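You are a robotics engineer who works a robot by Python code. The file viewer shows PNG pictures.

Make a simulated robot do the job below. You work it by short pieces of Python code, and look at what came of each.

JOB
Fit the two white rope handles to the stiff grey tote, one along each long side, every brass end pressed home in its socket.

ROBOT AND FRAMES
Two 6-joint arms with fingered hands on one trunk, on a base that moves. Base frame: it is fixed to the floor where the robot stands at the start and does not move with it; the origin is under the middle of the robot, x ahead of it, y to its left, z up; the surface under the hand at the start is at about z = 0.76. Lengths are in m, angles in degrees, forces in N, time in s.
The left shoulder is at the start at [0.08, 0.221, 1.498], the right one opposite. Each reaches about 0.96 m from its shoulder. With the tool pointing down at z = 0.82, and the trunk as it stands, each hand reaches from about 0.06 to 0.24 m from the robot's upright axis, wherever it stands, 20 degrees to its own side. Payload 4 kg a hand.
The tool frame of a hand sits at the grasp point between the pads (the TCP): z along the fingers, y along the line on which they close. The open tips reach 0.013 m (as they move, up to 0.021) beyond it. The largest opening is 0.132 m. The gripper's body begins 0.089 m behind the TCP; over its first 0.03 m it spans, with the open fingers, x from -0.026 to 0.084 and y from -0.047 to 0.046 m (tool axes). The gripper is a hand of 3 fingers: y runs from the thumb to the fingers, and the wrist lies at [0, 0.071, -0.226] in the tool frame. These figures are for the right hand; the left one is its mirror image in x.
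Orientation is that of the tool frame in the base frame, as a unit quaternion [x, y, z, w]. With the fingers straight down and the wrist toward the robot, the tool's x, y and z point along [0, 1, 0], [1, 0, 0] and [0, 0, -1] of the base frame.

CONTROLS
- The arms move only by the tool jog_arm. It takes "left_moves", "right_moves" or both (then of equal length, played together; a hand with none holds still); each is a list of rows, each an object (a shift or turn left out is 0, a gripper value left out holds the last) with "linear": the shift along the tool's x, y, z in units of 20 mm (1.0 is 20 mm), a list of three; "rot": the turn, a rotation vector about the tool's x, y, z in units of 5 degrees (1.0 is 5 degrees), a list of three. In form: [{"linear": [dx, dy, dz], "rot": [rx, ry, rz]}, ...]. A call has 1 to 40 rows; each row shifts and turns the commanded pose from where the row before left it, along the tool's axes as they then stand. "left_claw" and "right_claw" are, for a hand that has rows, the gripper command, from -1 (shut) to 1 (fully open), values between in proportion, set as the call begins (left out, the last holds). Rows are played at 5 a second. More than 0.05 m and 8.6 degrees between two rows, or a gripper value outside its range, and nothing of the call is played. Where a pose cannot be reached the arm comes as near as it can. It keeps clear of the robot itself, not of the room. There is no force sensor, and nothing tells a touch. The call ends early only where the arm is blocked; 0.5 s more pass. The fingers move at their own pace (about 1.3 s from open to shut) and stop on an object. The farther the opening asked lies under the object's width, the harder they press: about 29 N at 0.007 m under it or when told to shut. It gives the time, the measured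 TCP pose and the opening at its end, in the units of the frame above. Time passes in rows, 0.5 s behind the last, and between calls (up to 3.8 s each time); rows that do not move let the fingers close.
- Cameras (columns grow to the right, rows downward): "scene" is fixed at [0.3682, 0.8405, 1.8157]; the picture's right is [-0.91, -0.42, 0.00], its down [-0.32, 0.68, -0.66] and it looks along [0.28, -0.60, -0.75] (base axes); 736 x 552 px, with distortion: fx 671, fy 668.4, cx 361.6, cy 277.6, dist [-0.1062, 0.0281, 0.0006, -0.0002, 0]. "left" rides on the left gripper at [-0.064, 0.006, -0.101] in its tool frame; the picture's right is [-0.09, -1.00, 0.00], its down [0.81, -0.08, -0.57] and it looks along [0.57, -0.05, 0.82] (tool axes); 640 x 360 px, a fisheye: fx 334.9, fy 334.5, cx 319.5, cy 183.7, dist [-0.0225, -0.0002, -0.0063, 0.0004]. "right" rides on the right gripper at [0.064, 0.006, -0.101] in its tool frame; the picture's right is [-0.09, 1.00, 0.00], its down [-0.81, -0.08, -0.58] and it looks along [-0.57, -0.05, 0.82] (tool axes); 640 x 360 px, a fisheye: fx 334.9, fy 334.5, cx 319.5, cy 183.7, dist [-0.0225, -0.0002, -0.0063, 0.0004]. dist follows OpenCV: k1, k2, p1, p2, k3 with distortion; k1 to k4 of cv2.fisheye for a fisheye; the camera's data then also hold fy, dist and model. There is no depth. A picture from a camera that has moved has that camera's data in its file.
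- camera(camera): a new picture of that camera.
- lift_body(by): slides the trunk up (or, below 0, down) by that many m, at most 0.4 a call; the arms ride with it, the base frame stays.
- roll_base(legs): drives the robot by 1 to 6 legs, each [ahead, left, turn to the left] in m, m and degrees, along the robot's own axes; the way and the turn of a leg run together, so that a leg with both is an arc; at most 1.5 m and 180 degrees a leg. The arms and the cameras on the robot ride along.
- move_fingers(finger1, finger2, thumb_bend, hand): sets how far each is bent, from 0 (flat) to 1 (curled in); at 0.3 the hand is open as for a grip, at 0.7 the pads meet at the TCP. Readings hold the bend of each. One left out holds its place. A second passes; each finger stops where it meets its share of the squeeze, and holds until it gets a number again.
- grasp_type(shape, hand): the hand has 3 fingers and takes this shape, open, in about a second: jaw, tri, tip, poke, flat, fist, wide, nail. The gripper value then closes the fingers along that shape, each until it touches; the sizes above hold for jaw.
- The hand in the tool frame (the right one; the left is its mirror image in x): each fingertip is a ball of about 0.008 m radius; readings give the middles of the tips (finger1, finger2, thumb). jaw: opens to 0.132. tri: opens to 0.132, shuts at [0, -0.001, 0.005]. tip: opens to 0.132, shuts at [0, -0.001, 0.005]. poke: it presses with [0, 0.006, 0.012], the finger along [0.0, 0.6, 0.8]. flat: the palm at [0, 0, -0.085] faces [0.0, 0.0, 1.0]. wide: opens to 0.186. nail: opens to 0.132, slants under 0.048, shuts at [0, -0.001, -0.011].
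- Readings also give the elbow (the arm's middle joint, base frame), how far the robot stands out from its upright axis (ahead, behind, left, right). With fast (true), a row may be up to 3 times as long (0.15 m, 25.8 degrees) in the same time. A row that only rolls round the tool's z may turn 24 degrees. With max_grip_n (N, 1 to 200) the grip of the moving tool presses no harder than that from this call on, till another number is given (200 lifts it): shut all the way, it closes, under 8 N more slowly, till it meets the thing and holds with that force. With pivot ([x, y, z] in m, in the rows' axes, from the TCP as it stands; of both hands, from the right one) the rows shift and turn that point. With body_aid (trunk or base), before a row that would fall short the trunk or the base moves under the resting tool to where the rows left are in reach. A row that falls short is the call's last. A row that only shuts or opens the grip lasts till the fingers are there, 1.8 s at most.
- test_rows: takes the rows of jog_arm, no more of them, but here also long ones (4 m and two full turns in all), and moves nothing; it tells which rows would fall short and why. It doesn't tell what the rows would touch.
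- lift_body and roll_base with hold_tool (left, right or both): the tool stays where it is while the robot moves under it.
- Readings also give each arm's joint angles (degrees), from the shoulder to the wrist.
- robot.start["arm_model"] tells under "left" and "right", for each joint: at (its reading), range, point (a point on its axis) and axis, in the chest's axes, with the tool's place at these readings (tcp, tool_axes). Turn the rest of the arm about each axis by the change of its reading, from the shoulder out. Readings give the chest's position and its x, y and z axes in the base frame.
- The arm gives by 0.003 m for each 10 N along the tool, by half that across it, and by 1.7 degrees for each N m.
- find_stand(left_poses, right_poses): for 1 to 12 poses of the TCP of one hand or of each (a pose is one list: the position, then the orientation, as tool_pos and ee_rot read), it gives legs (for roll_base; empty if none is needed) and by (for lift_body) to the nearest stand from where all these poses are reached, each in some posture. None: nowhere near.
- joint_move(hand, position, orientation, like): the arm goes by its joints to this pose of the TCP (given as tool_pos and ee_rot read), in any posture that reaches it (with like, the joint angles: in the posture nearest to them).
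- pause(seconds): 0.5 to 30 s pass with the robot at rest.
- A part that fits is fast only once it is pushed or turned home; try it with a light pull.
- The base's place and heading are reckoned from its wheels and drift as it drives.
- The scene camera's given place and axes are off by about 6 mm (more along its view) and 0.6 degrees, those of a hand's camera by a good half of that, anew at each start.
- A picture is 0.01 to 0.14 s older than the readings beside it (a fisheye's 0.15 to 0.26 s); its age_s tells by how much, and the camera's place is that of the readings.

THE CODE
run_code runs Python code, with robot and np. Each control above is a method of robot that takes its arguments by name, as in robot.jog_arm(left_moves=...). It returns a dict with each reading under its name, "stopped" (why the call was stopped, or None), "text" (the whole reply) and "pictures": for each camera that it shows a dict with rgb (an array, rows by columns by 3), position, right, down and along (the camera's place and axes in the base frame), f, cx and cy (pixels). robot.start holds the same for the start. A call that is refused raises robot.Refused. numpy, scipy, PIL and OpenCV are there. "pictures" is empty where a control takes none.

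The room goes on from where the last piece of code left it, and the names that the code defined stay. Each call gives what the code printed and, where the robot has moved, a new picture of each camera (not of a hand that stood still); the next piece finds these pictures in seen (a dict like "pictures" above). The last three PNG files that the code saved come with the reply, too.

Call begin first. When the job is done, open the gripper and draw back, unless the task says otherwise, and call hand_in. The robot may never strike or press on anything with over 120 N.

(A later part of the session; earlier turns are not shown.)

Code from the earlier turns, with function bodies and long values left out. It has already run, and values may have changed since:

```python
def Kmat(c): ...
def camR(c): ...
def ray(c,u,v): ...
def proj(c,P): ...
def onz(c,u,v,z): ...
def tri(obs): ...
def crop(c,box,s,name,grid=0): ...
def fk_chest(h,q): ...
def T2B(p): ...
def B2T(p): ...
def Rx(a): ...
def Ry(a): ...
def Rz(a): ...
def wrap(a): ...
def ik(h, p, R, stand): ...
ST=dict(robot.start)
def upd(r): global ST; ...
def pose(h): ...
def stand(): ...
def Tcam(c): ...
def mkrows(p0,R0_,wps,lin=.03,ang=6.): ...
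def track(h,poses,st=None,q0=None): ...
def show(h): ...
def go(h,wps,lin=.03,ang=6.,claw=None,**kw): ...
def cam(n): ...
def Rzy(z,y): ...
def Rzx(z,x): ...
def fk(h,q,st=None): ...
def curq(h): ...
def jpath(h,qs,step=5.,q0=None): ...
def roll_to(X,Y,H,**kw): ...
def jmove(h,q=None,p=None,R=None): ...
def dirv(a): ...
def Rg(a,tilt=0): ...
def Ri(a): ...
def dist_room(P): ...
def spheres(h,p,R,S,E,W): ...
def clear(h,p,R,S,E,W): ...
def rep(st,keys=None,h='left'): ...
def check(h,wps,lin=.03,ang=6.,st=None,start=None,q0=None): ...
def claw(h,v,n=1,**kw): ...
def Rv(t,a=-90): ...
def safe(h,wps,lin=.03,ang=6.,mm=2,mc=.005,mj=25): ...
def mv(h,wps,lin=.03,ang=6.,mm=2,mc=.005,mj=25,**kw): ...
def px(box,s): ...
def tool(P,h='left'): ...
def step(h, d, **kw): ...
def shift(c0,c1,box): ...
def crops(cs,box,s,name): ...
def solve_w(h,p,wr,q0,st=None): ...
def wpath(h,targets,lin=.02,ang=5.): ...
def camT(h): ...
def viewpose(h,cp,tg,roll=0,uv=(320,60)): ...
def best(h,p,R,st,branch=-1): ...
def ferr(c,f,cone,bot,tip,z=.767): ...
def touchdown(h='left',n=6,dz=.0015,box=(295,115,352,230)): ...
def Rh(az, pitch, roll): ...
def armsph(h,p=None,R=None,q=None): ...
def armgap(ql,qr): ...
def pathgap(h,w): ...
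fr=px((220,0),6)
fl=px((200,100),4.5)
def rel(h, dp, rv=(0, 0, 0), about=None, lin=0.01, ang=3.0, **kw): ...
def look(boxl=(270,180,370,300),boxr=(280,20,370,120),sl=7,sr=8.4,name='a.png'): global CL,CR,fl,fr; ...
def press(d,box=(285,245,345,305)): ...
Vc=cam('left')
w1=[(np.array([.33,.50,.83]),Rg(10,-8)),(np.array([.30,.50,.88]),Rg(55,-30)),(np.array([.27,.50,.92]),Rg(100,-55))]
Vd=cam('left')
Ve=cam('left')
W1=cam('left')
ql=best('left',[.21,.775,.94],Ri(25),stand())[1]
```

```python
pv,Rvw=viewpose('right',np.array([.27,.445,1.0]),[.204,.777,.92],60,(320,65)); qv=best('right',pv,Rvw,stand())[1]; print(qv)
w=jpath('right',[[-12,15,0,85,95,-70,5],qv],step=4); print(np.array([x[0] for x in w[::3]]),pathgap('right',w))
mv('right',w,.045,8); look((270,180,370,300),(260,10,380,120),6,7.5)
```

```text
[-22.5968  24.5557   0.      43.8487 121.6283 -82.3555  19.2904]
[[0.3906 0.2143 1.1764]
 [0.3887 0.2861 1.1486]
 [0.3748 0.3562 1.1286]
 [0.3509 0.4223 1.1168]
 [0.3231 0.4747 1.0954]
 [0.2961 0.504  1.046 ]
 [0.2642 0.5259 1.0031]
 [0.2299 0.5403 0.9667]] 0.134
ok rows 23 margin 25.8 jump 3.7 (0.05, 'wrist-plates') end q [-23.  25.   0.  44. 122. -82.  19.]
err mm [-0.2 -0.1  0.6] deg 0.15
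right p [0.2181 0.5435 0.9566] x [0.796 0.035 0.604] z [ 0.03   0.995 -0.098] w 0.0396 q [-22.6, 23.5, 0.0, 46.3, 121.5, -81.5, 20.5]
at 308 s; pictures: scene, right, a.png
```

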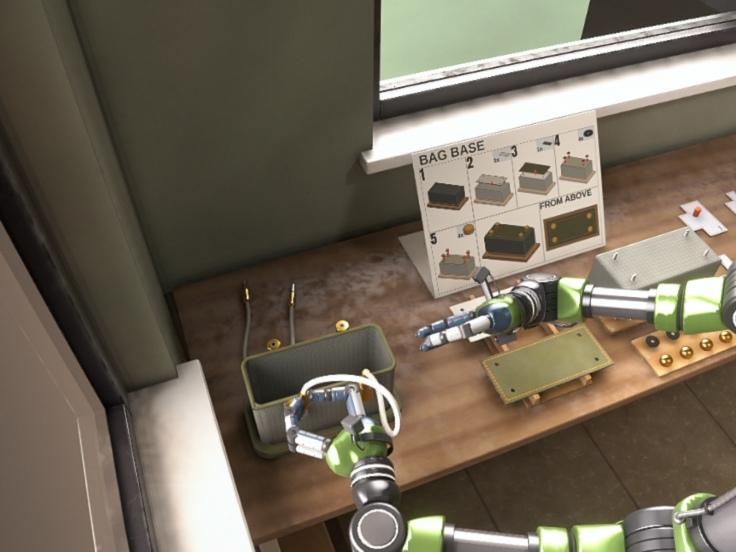

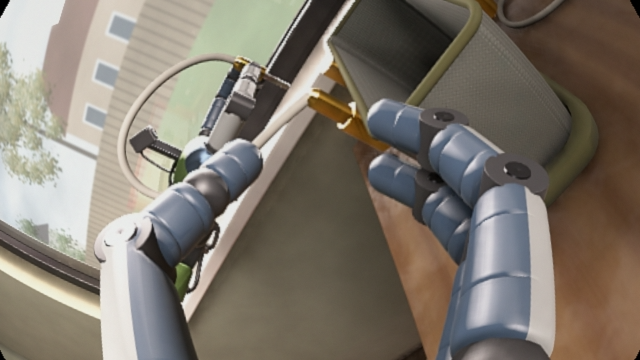

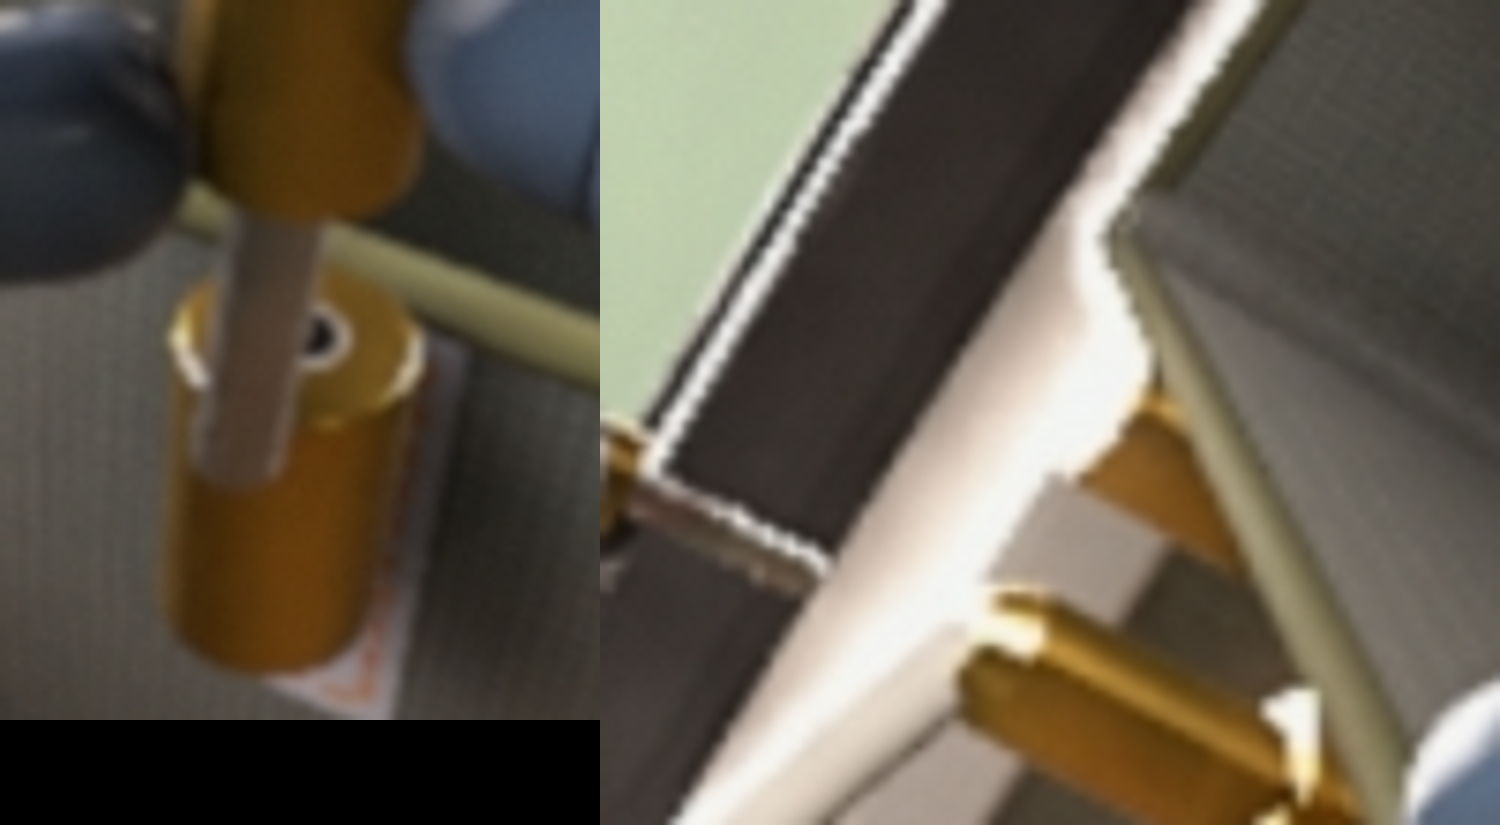

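```python
sock,e=tri([(CL,*fl(300,337)),(CR,*fr(1105,412))]); print('sock',sock,e)
tip,e=tri([(CL,*fl(240,458)),(CR,*fr(822,580))]); print('tip',tip,e,tool(tip))
bot,e=tri([(CL,*fl(300,170)),(CR,*fr(625,478))]); print('bot',bot,e,tool(bot))
d=(tip-bot);print(d/np.linalg.norm(d),np.linalg.norm(d))
print('sock by z',onz(CL,*fl(300,337),.9137))
def lean(obs):
    # obs: (cam,(u0,v0),(u1,v1)) lines along the pin, top to tip
    N=[np.cross(ray(c,*a)[1],ray(c,*b)[1]) for c,a,b in obs]; d=np.cross(N[0],N[1]); d/=np.linalg.norm(d); return d*(-np.sign(d[2]))
fw=px((200,100),4.5)
print('pin',lean([(W1,fw(600,185),fw(493,700)),(CR,fr(640,486),fr(820,580))]))
print('socket',lean([(W1,fw(530,617),fw(508,825)),(CR,fr(1078,478),fr(1240,578))]))
```

```text
sock [0.2094 0.7767 0.9142] [array([ 0.2, -3.7]), array([0.6, 1.9])]
tip [0.1721 0.7665 0.9377] [array([ 0.1, -3.2]), array([0.3, 1.3])] [37.6173  1.1101 -5.9371]
bot [0.1719 0.7646 0.9669] [array([ 0.7, -8.2]), array([1.2, 2.7])] [ 8.406  -0.5155 -6.8136]
[ 0.006   0.0646 -0.9979] 0.02926966990114795
sock by z [0.2072 0.7757 0.9137]
pin [-0.0271  0.0624 -0.9977]
socket [-0.0249 -0.0236 -0.9994]
at 308 s; pictures: none, as the robot has not moved
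```

```python
rel('left',sock-tip+[0,0,.008],rv=(-4,-.5,0),about=tip); look((270,180,370,300),(285,30,365,105),6,10)
```

```text
moved [ 38.7  13.5 -14. ] now [0.2166 0.7815 0.9613] w 0.0103
at 311 s; pictures: scene, left, a.png
```

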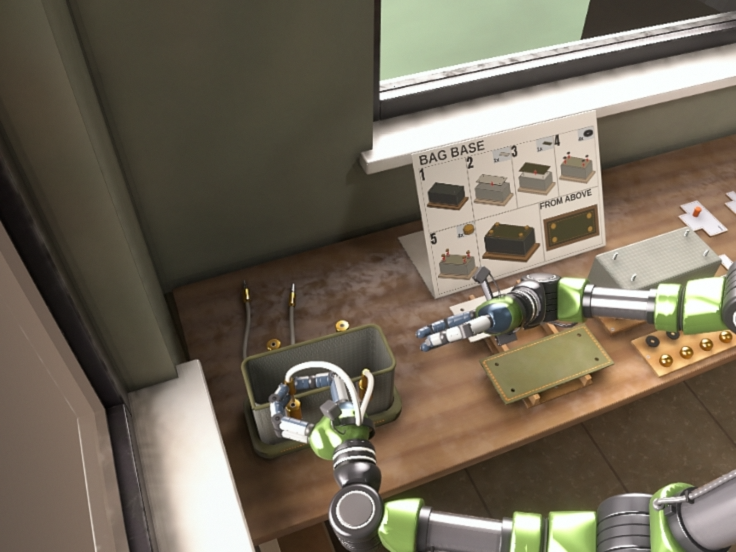

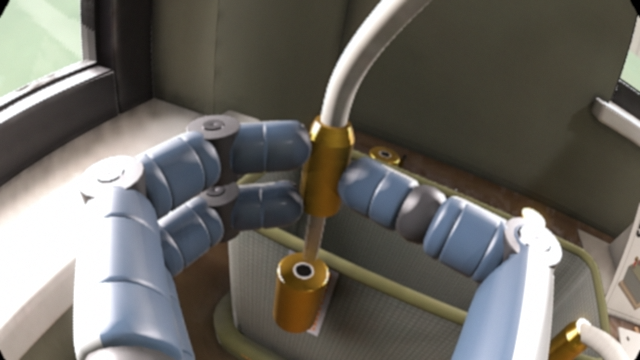

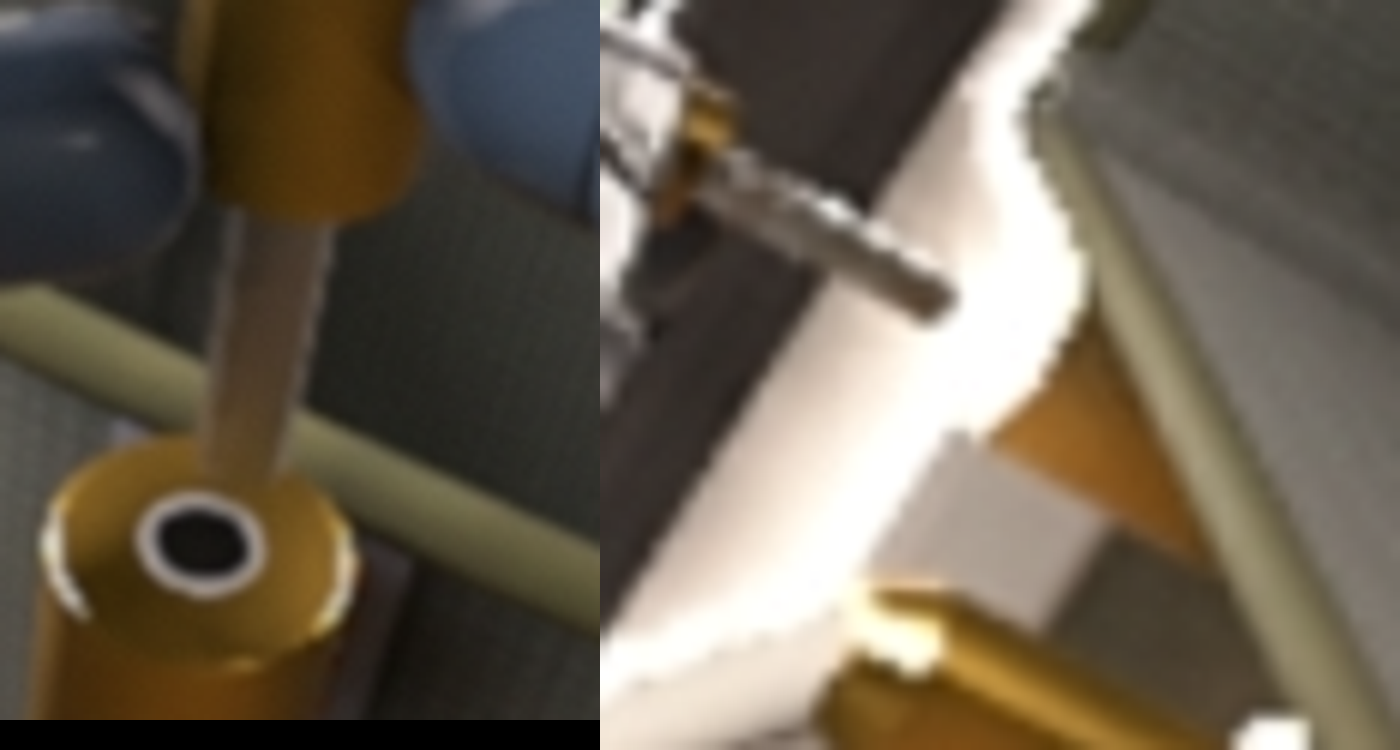

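```python
s_,e=tri([(CL,*fl(202,545)),(CR,*fr(1020,343))]); t_,e2=tri([(CL,*fl(243,460)),(CR,*fr(935,300))]); d=s_-t_; print(d*1000,e,e2)
rel('left',[d[0],d[1],d[2]+.003],lin=.003); look((270,180,370,300),(285,30,365,105),6,10)
```

```text
[  0.0667   1.6496 -10.4417] [array([ 0.6, -4.3]), array([0.3, 1.7])] [array([ 0.6, -4.2]), array([0.3, 1.6])]
moved [-0.8  0.1 -8.1] now [0.2158 0.7814 0.953 ] w 0.0103
at 313 s; pictures: scene, left, a.png
```

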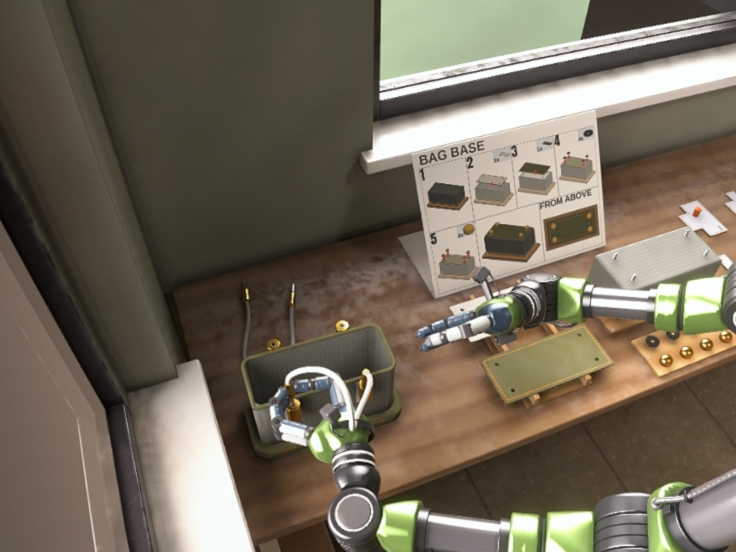

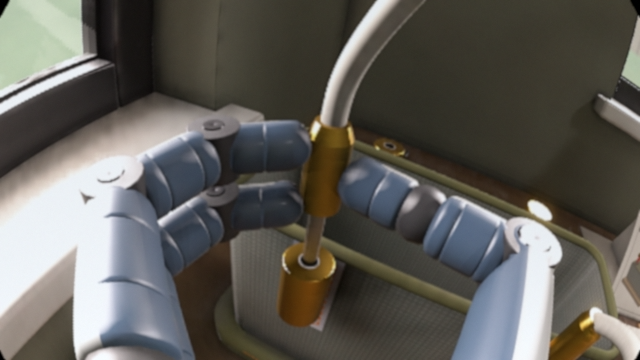

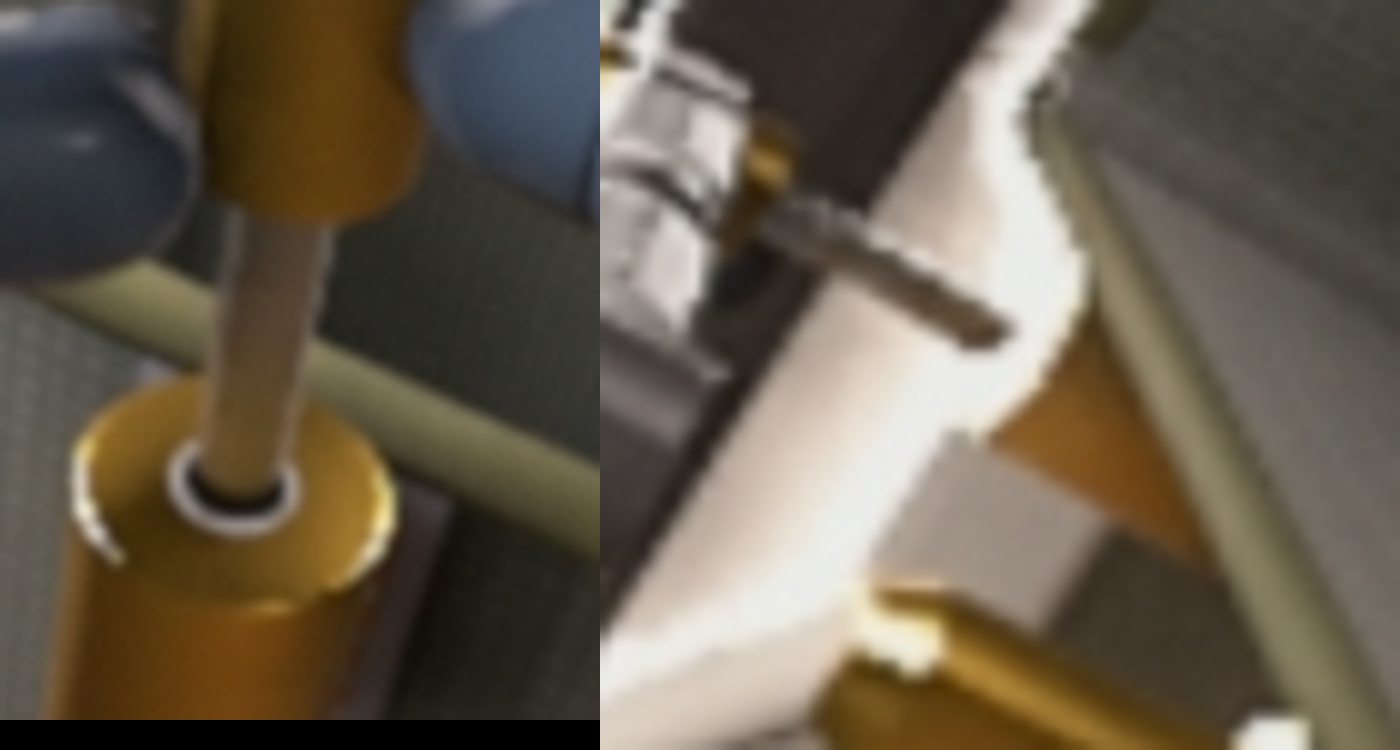

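```python
C0=CL; rel('left',[0,.0003,-.007],lin=.0015); look((270,110,370,300),(275,25,365,105),4.5,9); print(shift(C0,CL,(305,115,350,212)))
```

```text
moved [ 0.2  0.6 -6.3] now [0.2159 0.782  0.9467] w 0.0103
[-0.31 -0.37  0.98]
at 315 s; pictures: scene, left, a.png
```

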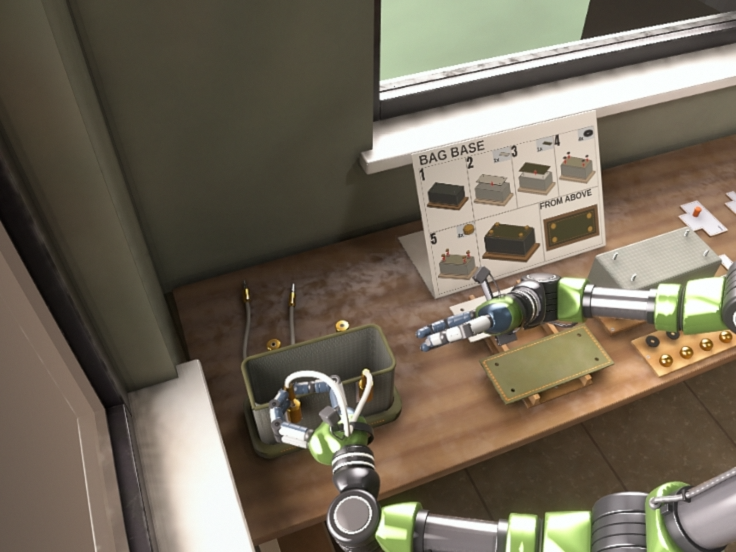

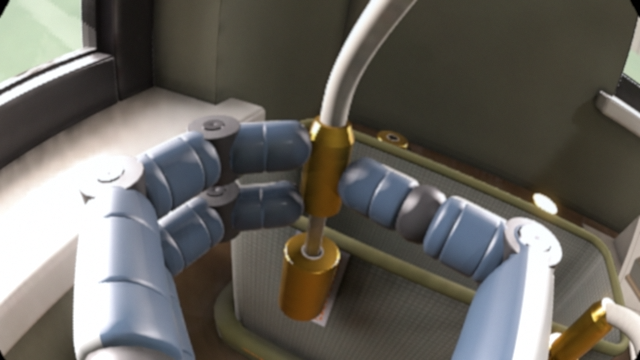

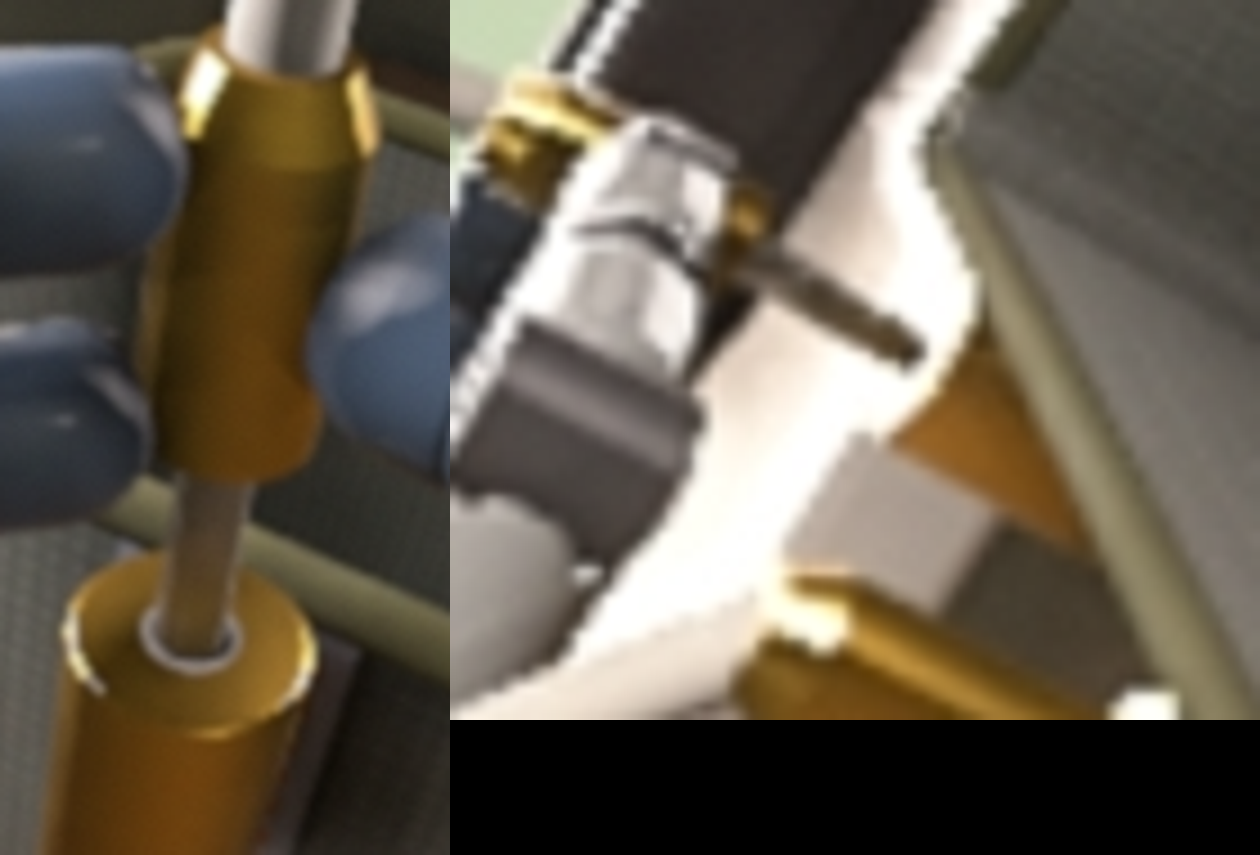

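```python
def press(d,box=(283,255,340,318)):
    C0=CL; rel('left',[0,0,-d],lin=.0015); look((270,110,370,300),BR,4.5,9); print('  ferrule in hand',shift(C0,CL,(305,125,350,210)),'socket',shift(C0,CL,box),'z',pose('left')[0][2],ST['left_grip_width'])
BR=(275,25,365,105)
claw('left',-1,max_grip_n=12); press(.006); claw('left',-1,max_grip_n=18); press(.008,(283,250,340,312))
```

```text
-1 w 0.0096 [[-0.0122, 0.0122, -0.011], [0.0118, 0.0122, -0.0114], [-0.0004, -0.0143, -0.0118]] [0.73, 0.73, 0.54]
moved [-0.4 -0.4 -4.1] now [0.2154 0.7818 0.9427] w 0.0096
  ferrule in hand [ 0.75 -0.31  0.98] socket [ 0.41 -8.65  0.94] z 0.9401 0.0096
-1 w 0.0096 [[-0.012, 0.0108, -0.0107], [0.0117, 0.013, -0.0112], [0.0002, -0.0132, -0.0135]] [0.73, 0.73, 0.54]
moved [-1.4 -0.8 -5.7] now [0.2156 0.7812 0.9343] w 0.0096
  ferrule in hand [ 0.   -0.72  0.98] socket [  2.91 -11.99   0.9 ] z 0.934 0.0096
at 319 s; pictures: scene, left, a.png
```

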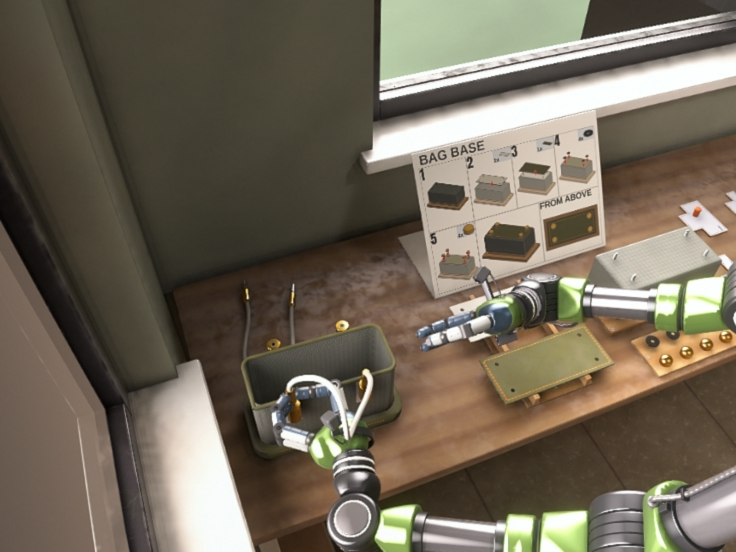

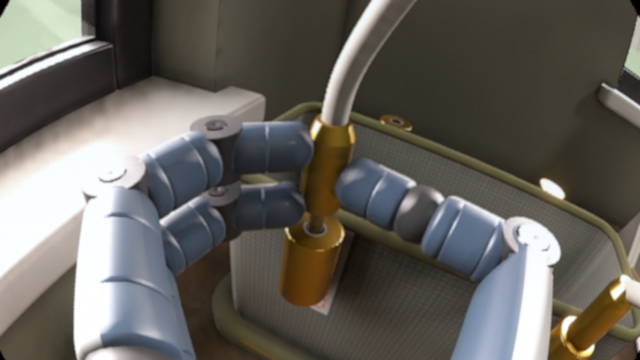

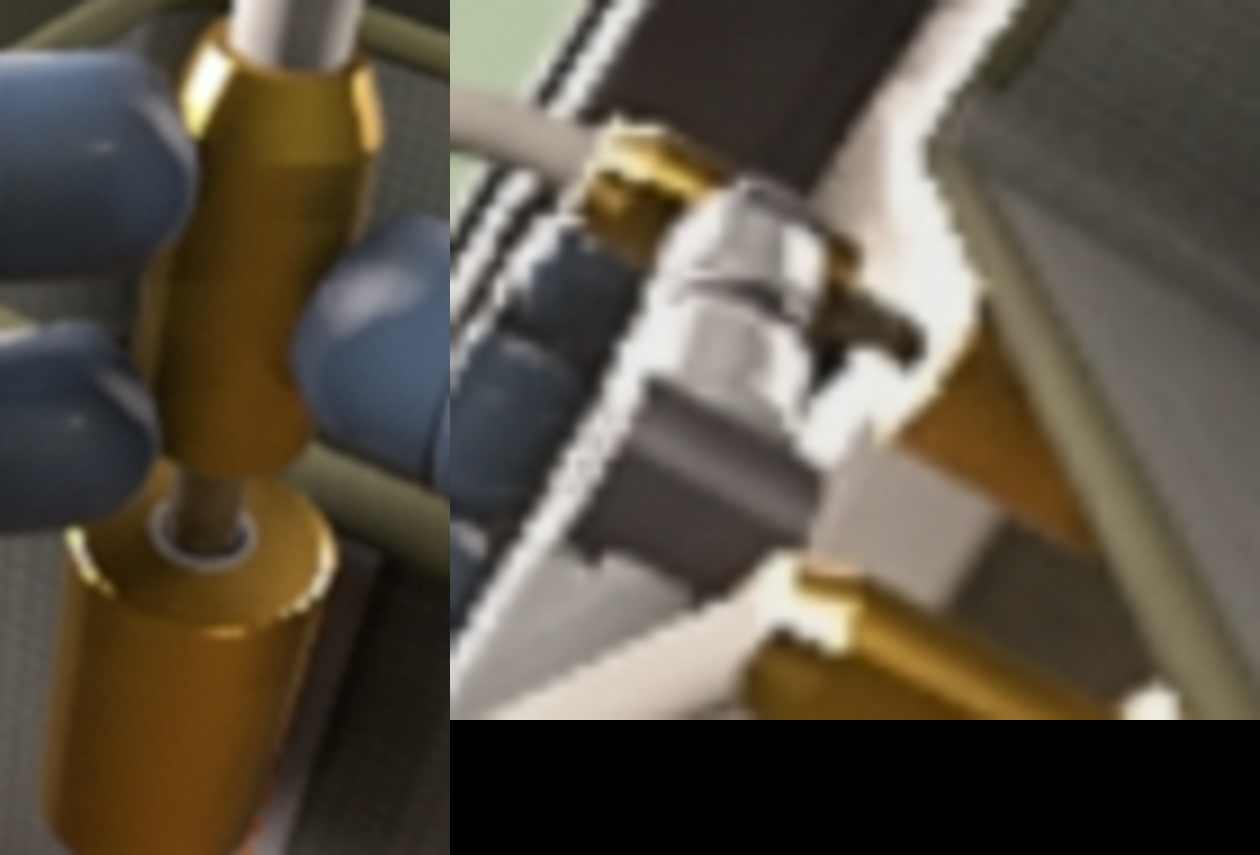

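```python
rel('left',[0,0,.0015]); claw('left',-.6); p,R=pose('left'); rel('left',dirv(25)*.0015+[0,0,.0075],rv=(2,0,0),about=p+R@np.array([0,0,-.01])); look((270,110,370,300),BR,4.5,9,'b.png')
claw('left',-1,n=2,max_grip_n=24); look((270,110,370,300),BR,4.5,9)
```

```text
moved [ 0.1 -0.1  0.2] now [0.2156 0.7811 0.9342] w 0.0096
-0.6 w 0.0261 [[-0.012, 0.0207, -0.0098], [0.0123, 0.0212, -0.0115], [-0.0002, -0.0231, -0.0123]] [0.67, 0.68, 0.48]
moved [ 2.1 -1.   8.8] now [0.2179 0.7804 0.9427] w 0.0256
-1 w 0.0096 [[-0.0115, 0.0107, -0.0113], [0.0123, 0.0133, -0.0107], [0.0003, -0.0131, -0.0127]] [0.73, 0.72, 0.54]
at 324 s; pictures: scene, left, b.png, a.png
```

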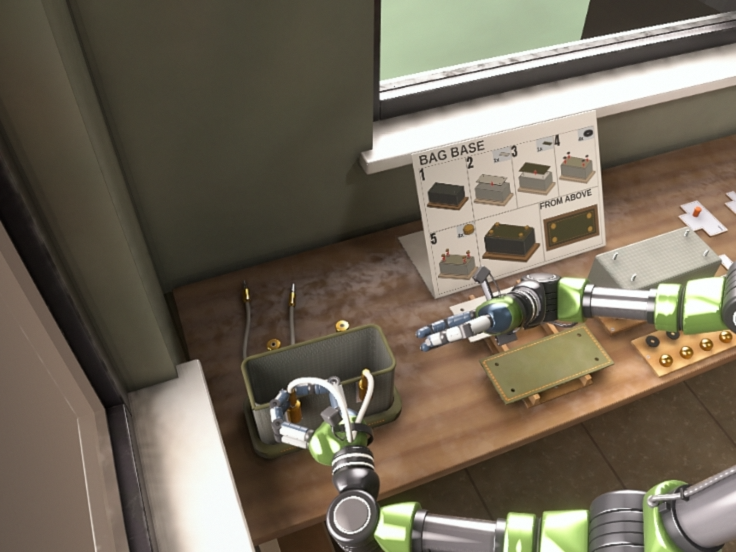

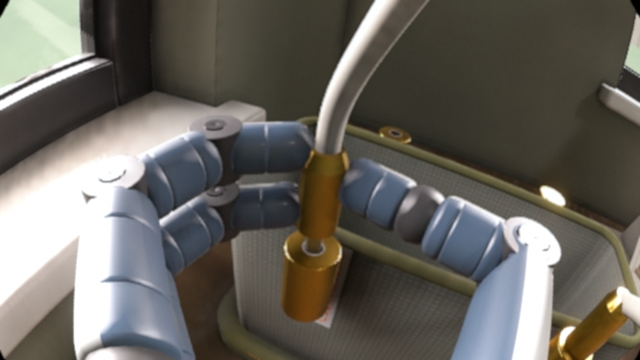

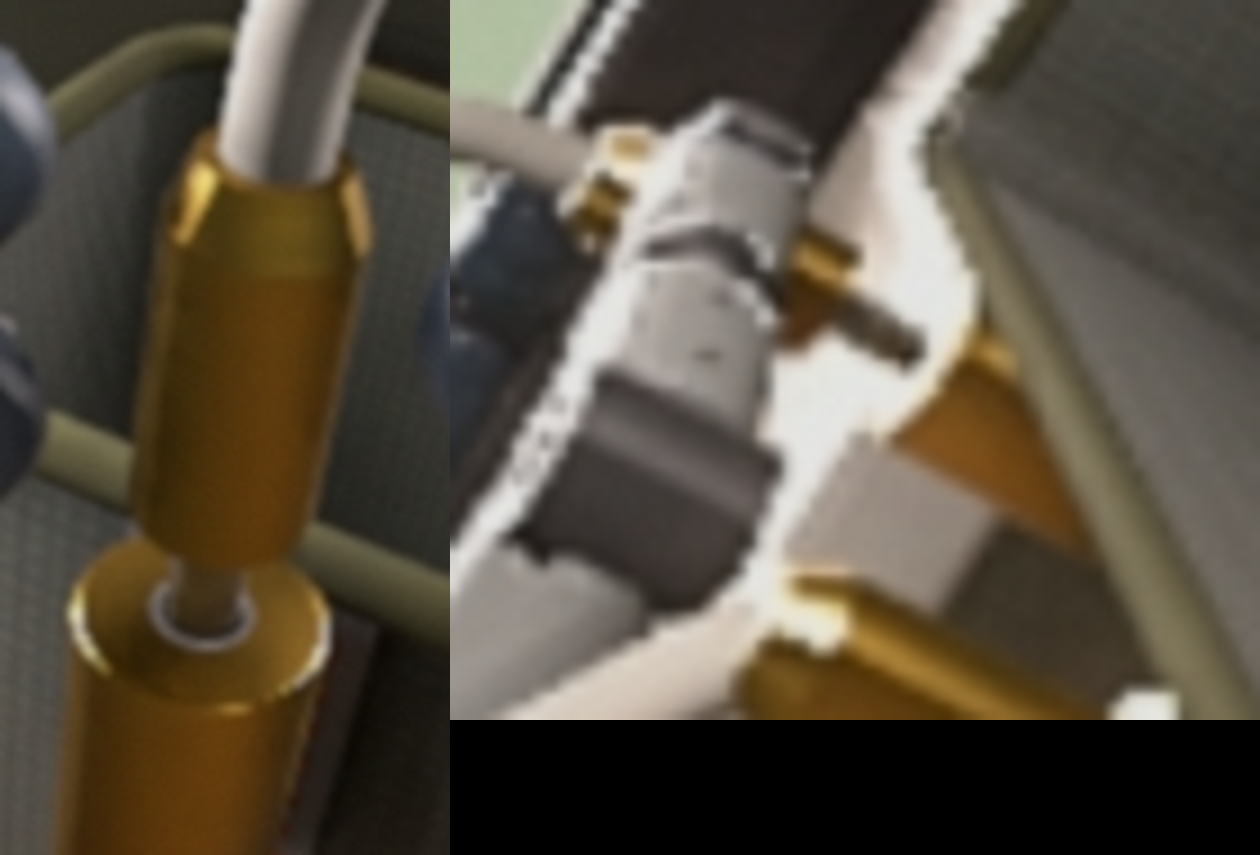

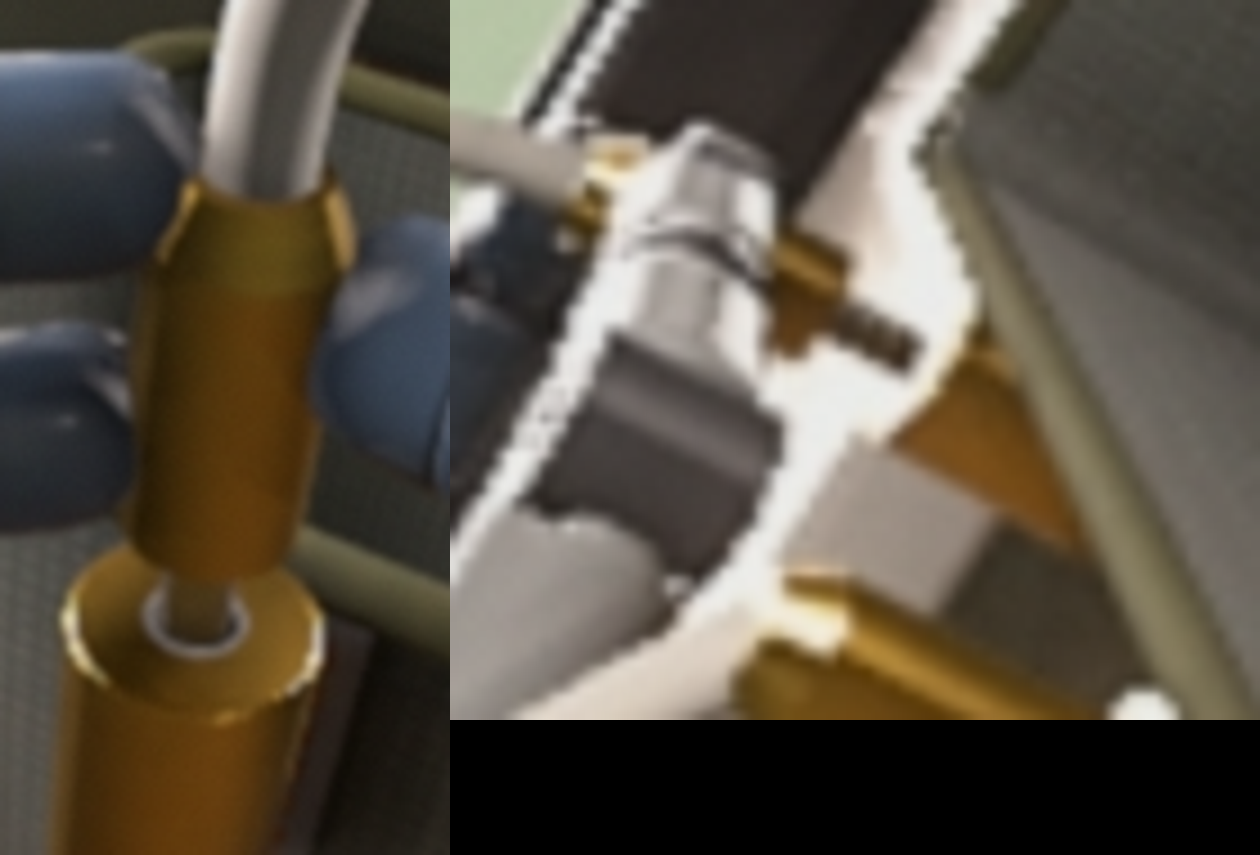

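```python
claw('left',-.6); rel('left',-dirv(25)*.002+[0,0,-.002]); claw('left',-1,n=2,max_grip_n=24); look((270,110,370,300),BR,4.5,9)
```

```text
-0.6 w 0.0279 [[-0.0121, 0.0224, -0.0115], [0.012, 0.0209, -0.0108], [0.0009, -0.0228, -0.0119]] [0.67, 0.67, 0.48]
moved [-1.5 -0.9 -2.1] now [0.2158 0.7809 0.9397] w 0.0277
-1 w 0.0117 [[-0.0128, 0.0123, -0.0119], [0.0124, 0.0131, -0.012], [0.0003, -0.0131, -0.0138]] [0.73, 0.72, 0.54]
at 328 s; pictures: scene, a.png
```

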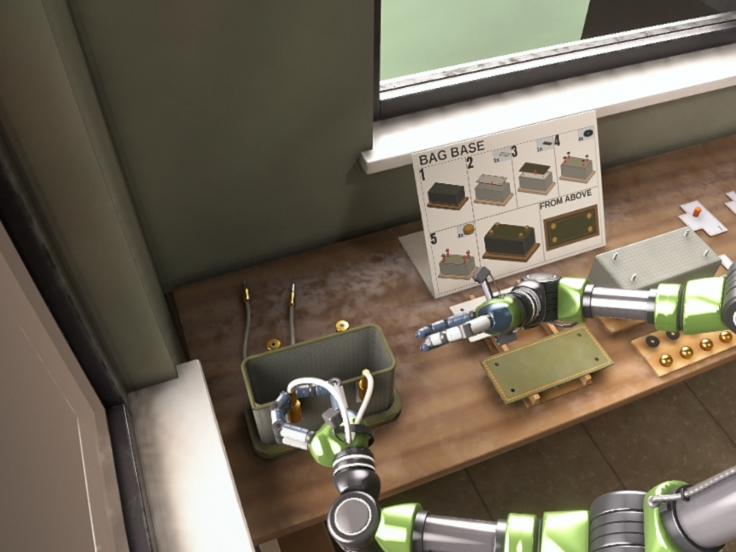

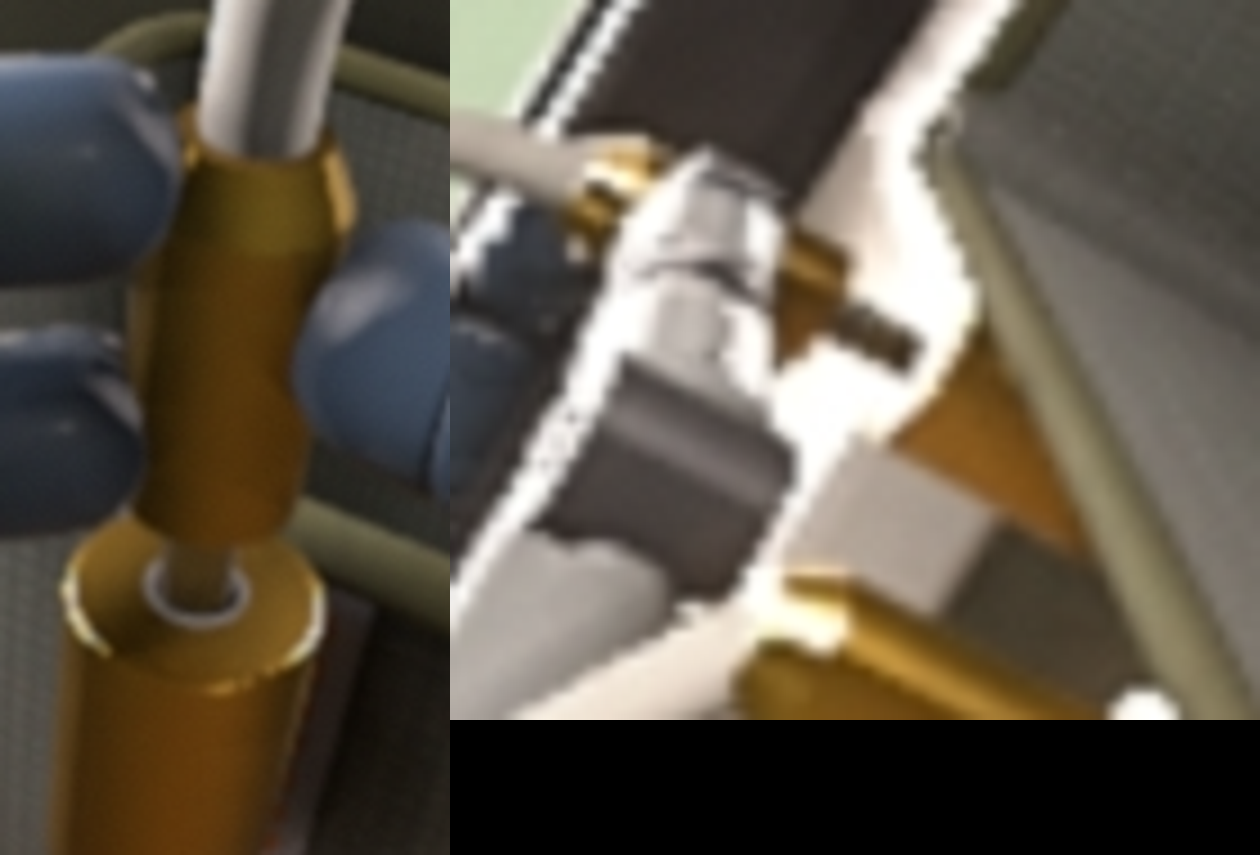

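```python
press(.006,(283,255,340,318)); press(.004,(283,250,340,312)); press(.003,(283,245,340,305))
```

```text
moved [-0.5  0.1 -0.9] now [0.2164 0.7809 0.9387] w 0.0116
  ferrule in hand [ 0.38 -0.95  0.98] socket [ 0.95 -1.98  0.98] z 0.9385 0.0118
moved [-1.3  0.5 -1.9] now [0.2152 0.7814 0.9366] w 0.011
  ferrule in hand [ 0.86 -1.75  0.99] socket [ 1.5  -3.94  0.94] z 0.9364 0.0109
moved [-0.8  0.6 -5.5] now [0.2146 0.7819 0.9309] w 0.0102
  ferrule in hand [ 1.13 -7.3   0.85] socket [  1.97 -12.58   0.94] z 0.9309 0.0102
at 332 s; pictures: scene, left, a.png
```

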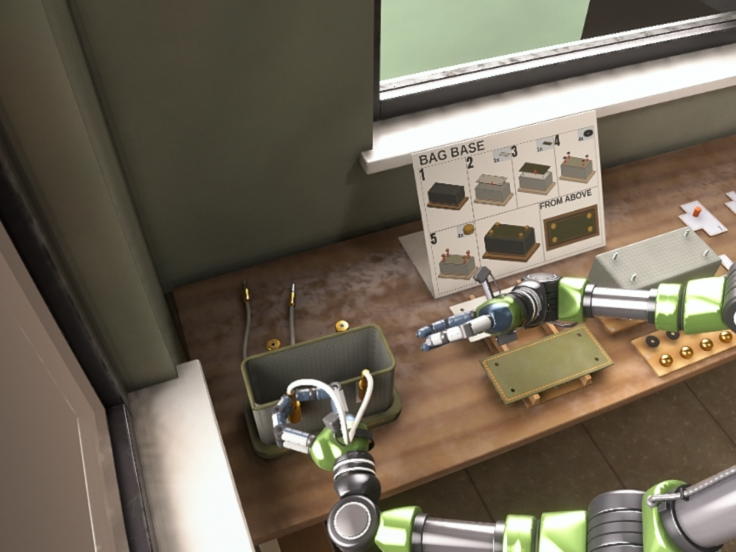

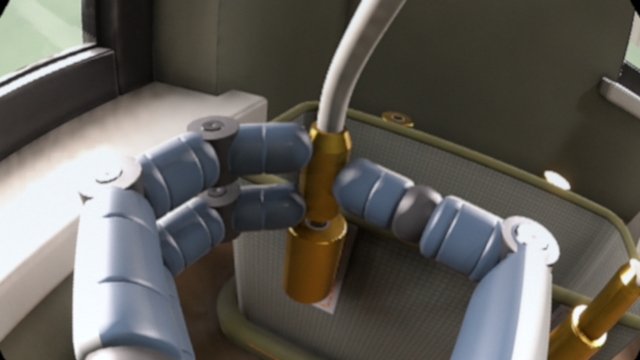

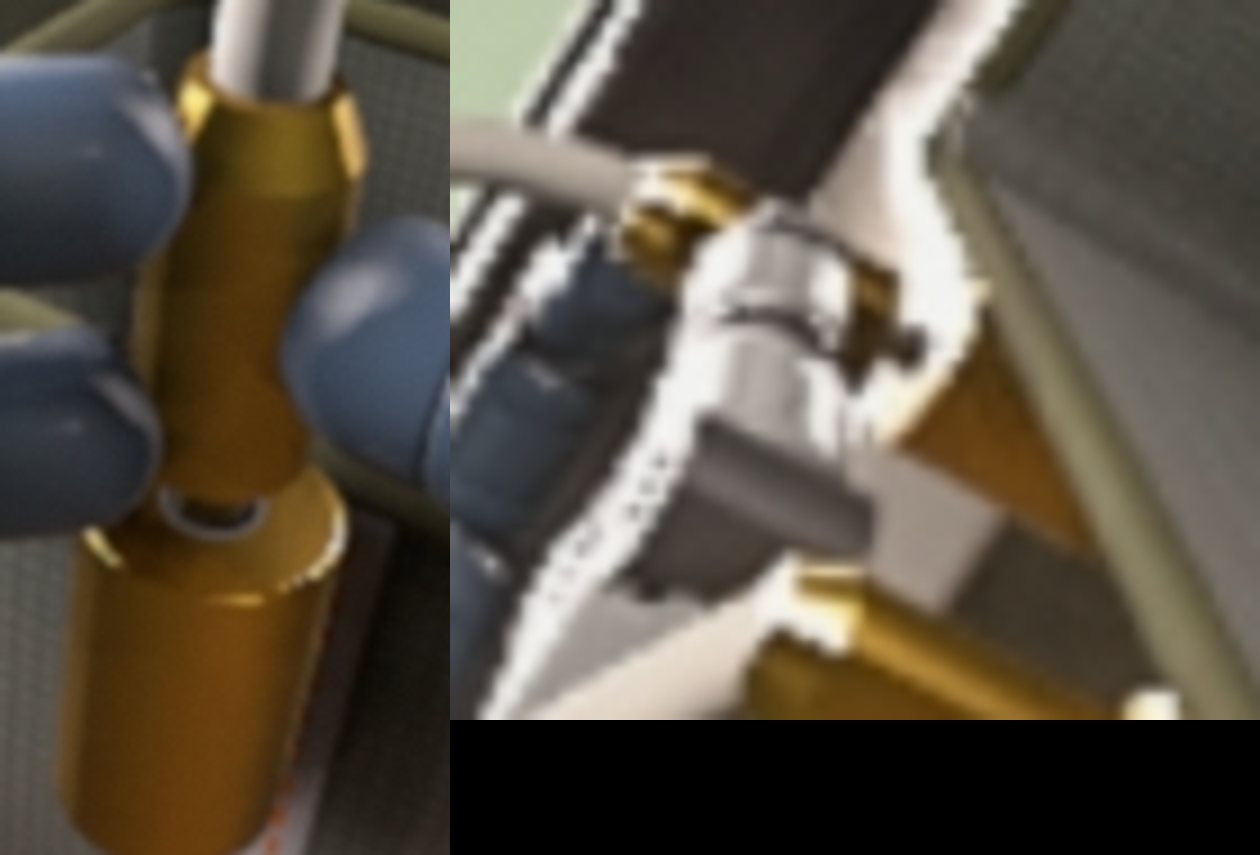

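```python
rel('left',[0,0,.004],lin=.002); claw('left',-.6); rel('left',[0,0,.0045]); claw('left',-1,n=2,max_grip_n=29); look((270,110,370,300),BR,4.5,9,'b.png'); show('left')
press(.005,(283,250,340,312)); press(.003,(283,245,340,305))
```

```text
moved [ 0.1 -0.   0.2] now [0.2147 0.782  0.9311] w 0.0102
-0.6 w 0.0258 [[-0.0119, 0.0216, -0.0115], [0.0125, 0.0213, -0.0108], [0.0002, -0.0222, -0.0118]] [0.68, 0.67, 0.48]
moved [-1.5 -0.2  4.7] now [0.2144 0.7813 0.9351] w 0.0264
-1 w 0.0093 [[-0.0112, 0.0113, -0.0112], [0.0121, 0.0123, -0.0112], [0.0004, -0.0102, -0.0149]] [0.73, 0.73, 0.54]
left p [0.2157 0.7819 0.9361] x [ 0.01  -0.037 -0.999] z [ 0.907  0.422 -0.006] w 0.0093 q [35.2, 12.8, 0.0, 64.2, 95.3, -72.9, -12.3]
moved [ 0.   0.1 -0.3] now [0.2157 0.782  0.9358] w 0.0091
  ferrule in hand [ 0.65 -0.82  0.99] socket [ 0.82 -0.1   0.99] z 0.9356 0.0091
moved [-0.4 -0.6 -2.1] now [0.2153 0.7815 0.9335] w 0.0091
  ferrule in hand [ 0.56 -0.63  0.98] socket [ 0.62 -2.82  0.98] z 0.9334 0.0085
at 340 s; pictures: scene, b.png, a.png
```

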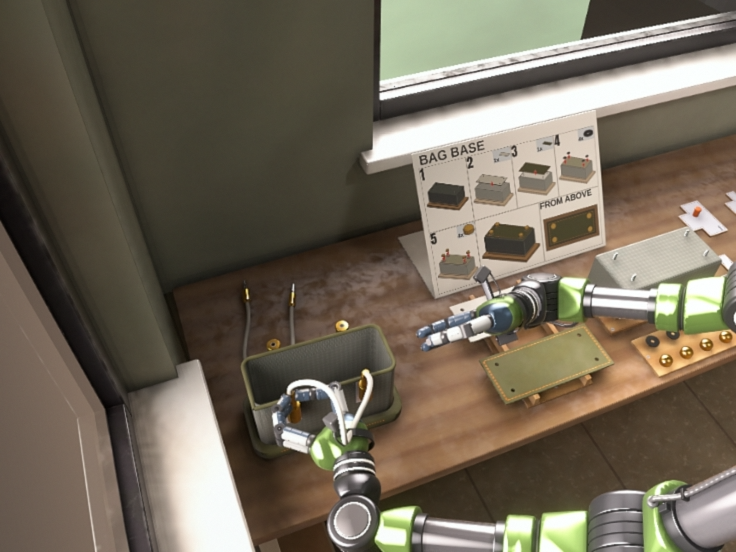

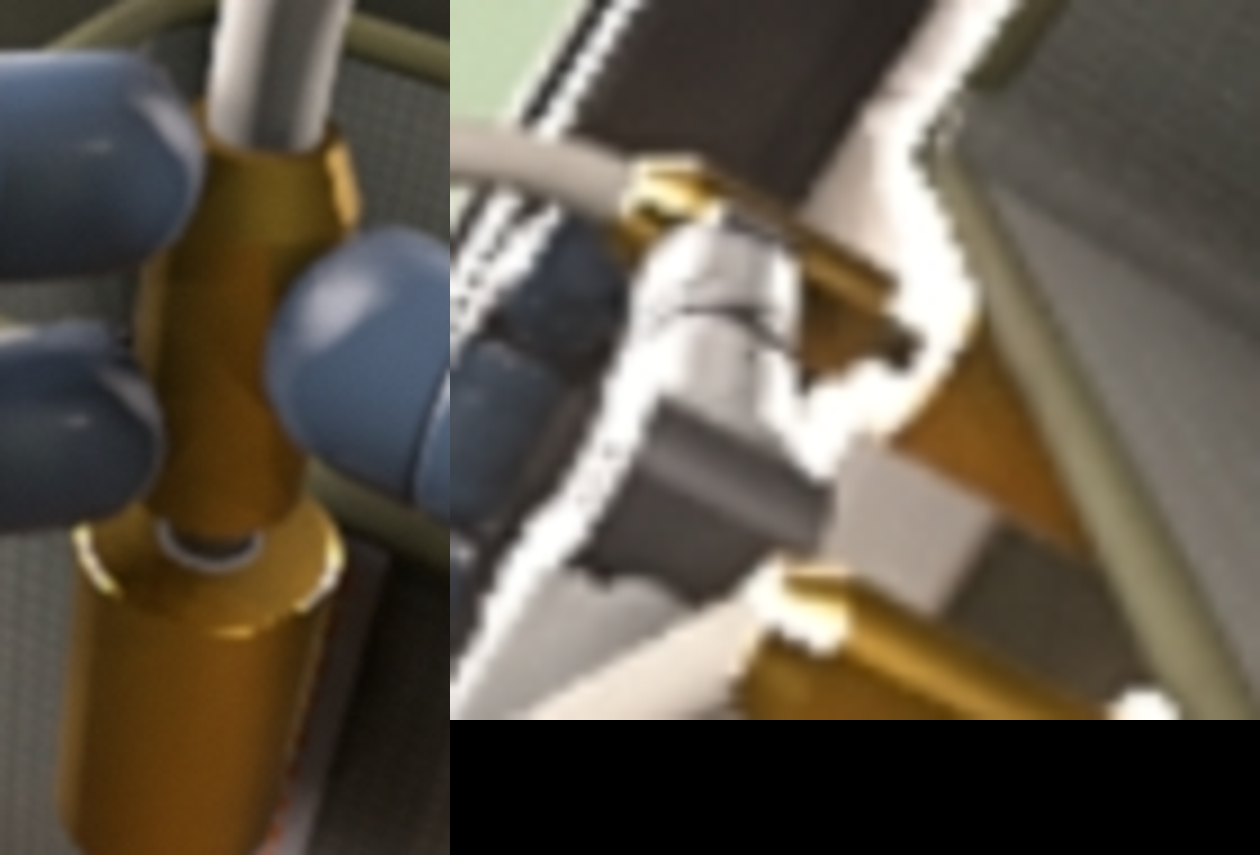

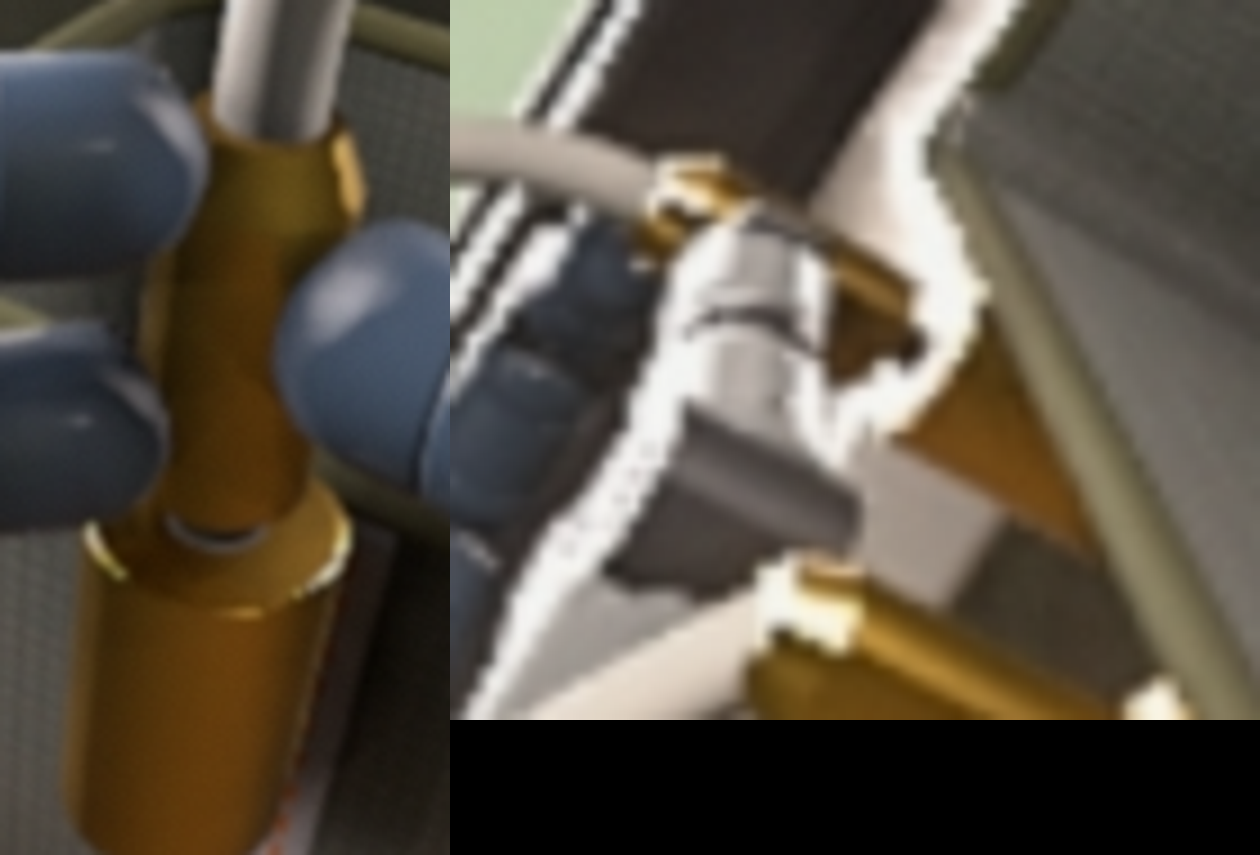

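```python
press(.0025,(283,245,340,305)); press(.0025,(283,242,340,302))
```

```text
moved [ 0.4 -1.  -3.3] now [0.2156 0.7806 0.9301] w 0.0089
  ferrule in hand [0.27 0.12 0.99] socket [ 1.03 -3.58  0.98] z 0.93 0.0089
moved [-1.7  0.2 -1.5] now [0.214  0.7808 0.9285] w 0.0083
  ferrule in hand [ 0.42 -0.24  0.99] socket [ 0.71 -3.37  0.99] z 0.9285 0.0082
at 343 s; pictures: scene, left, a.png
```

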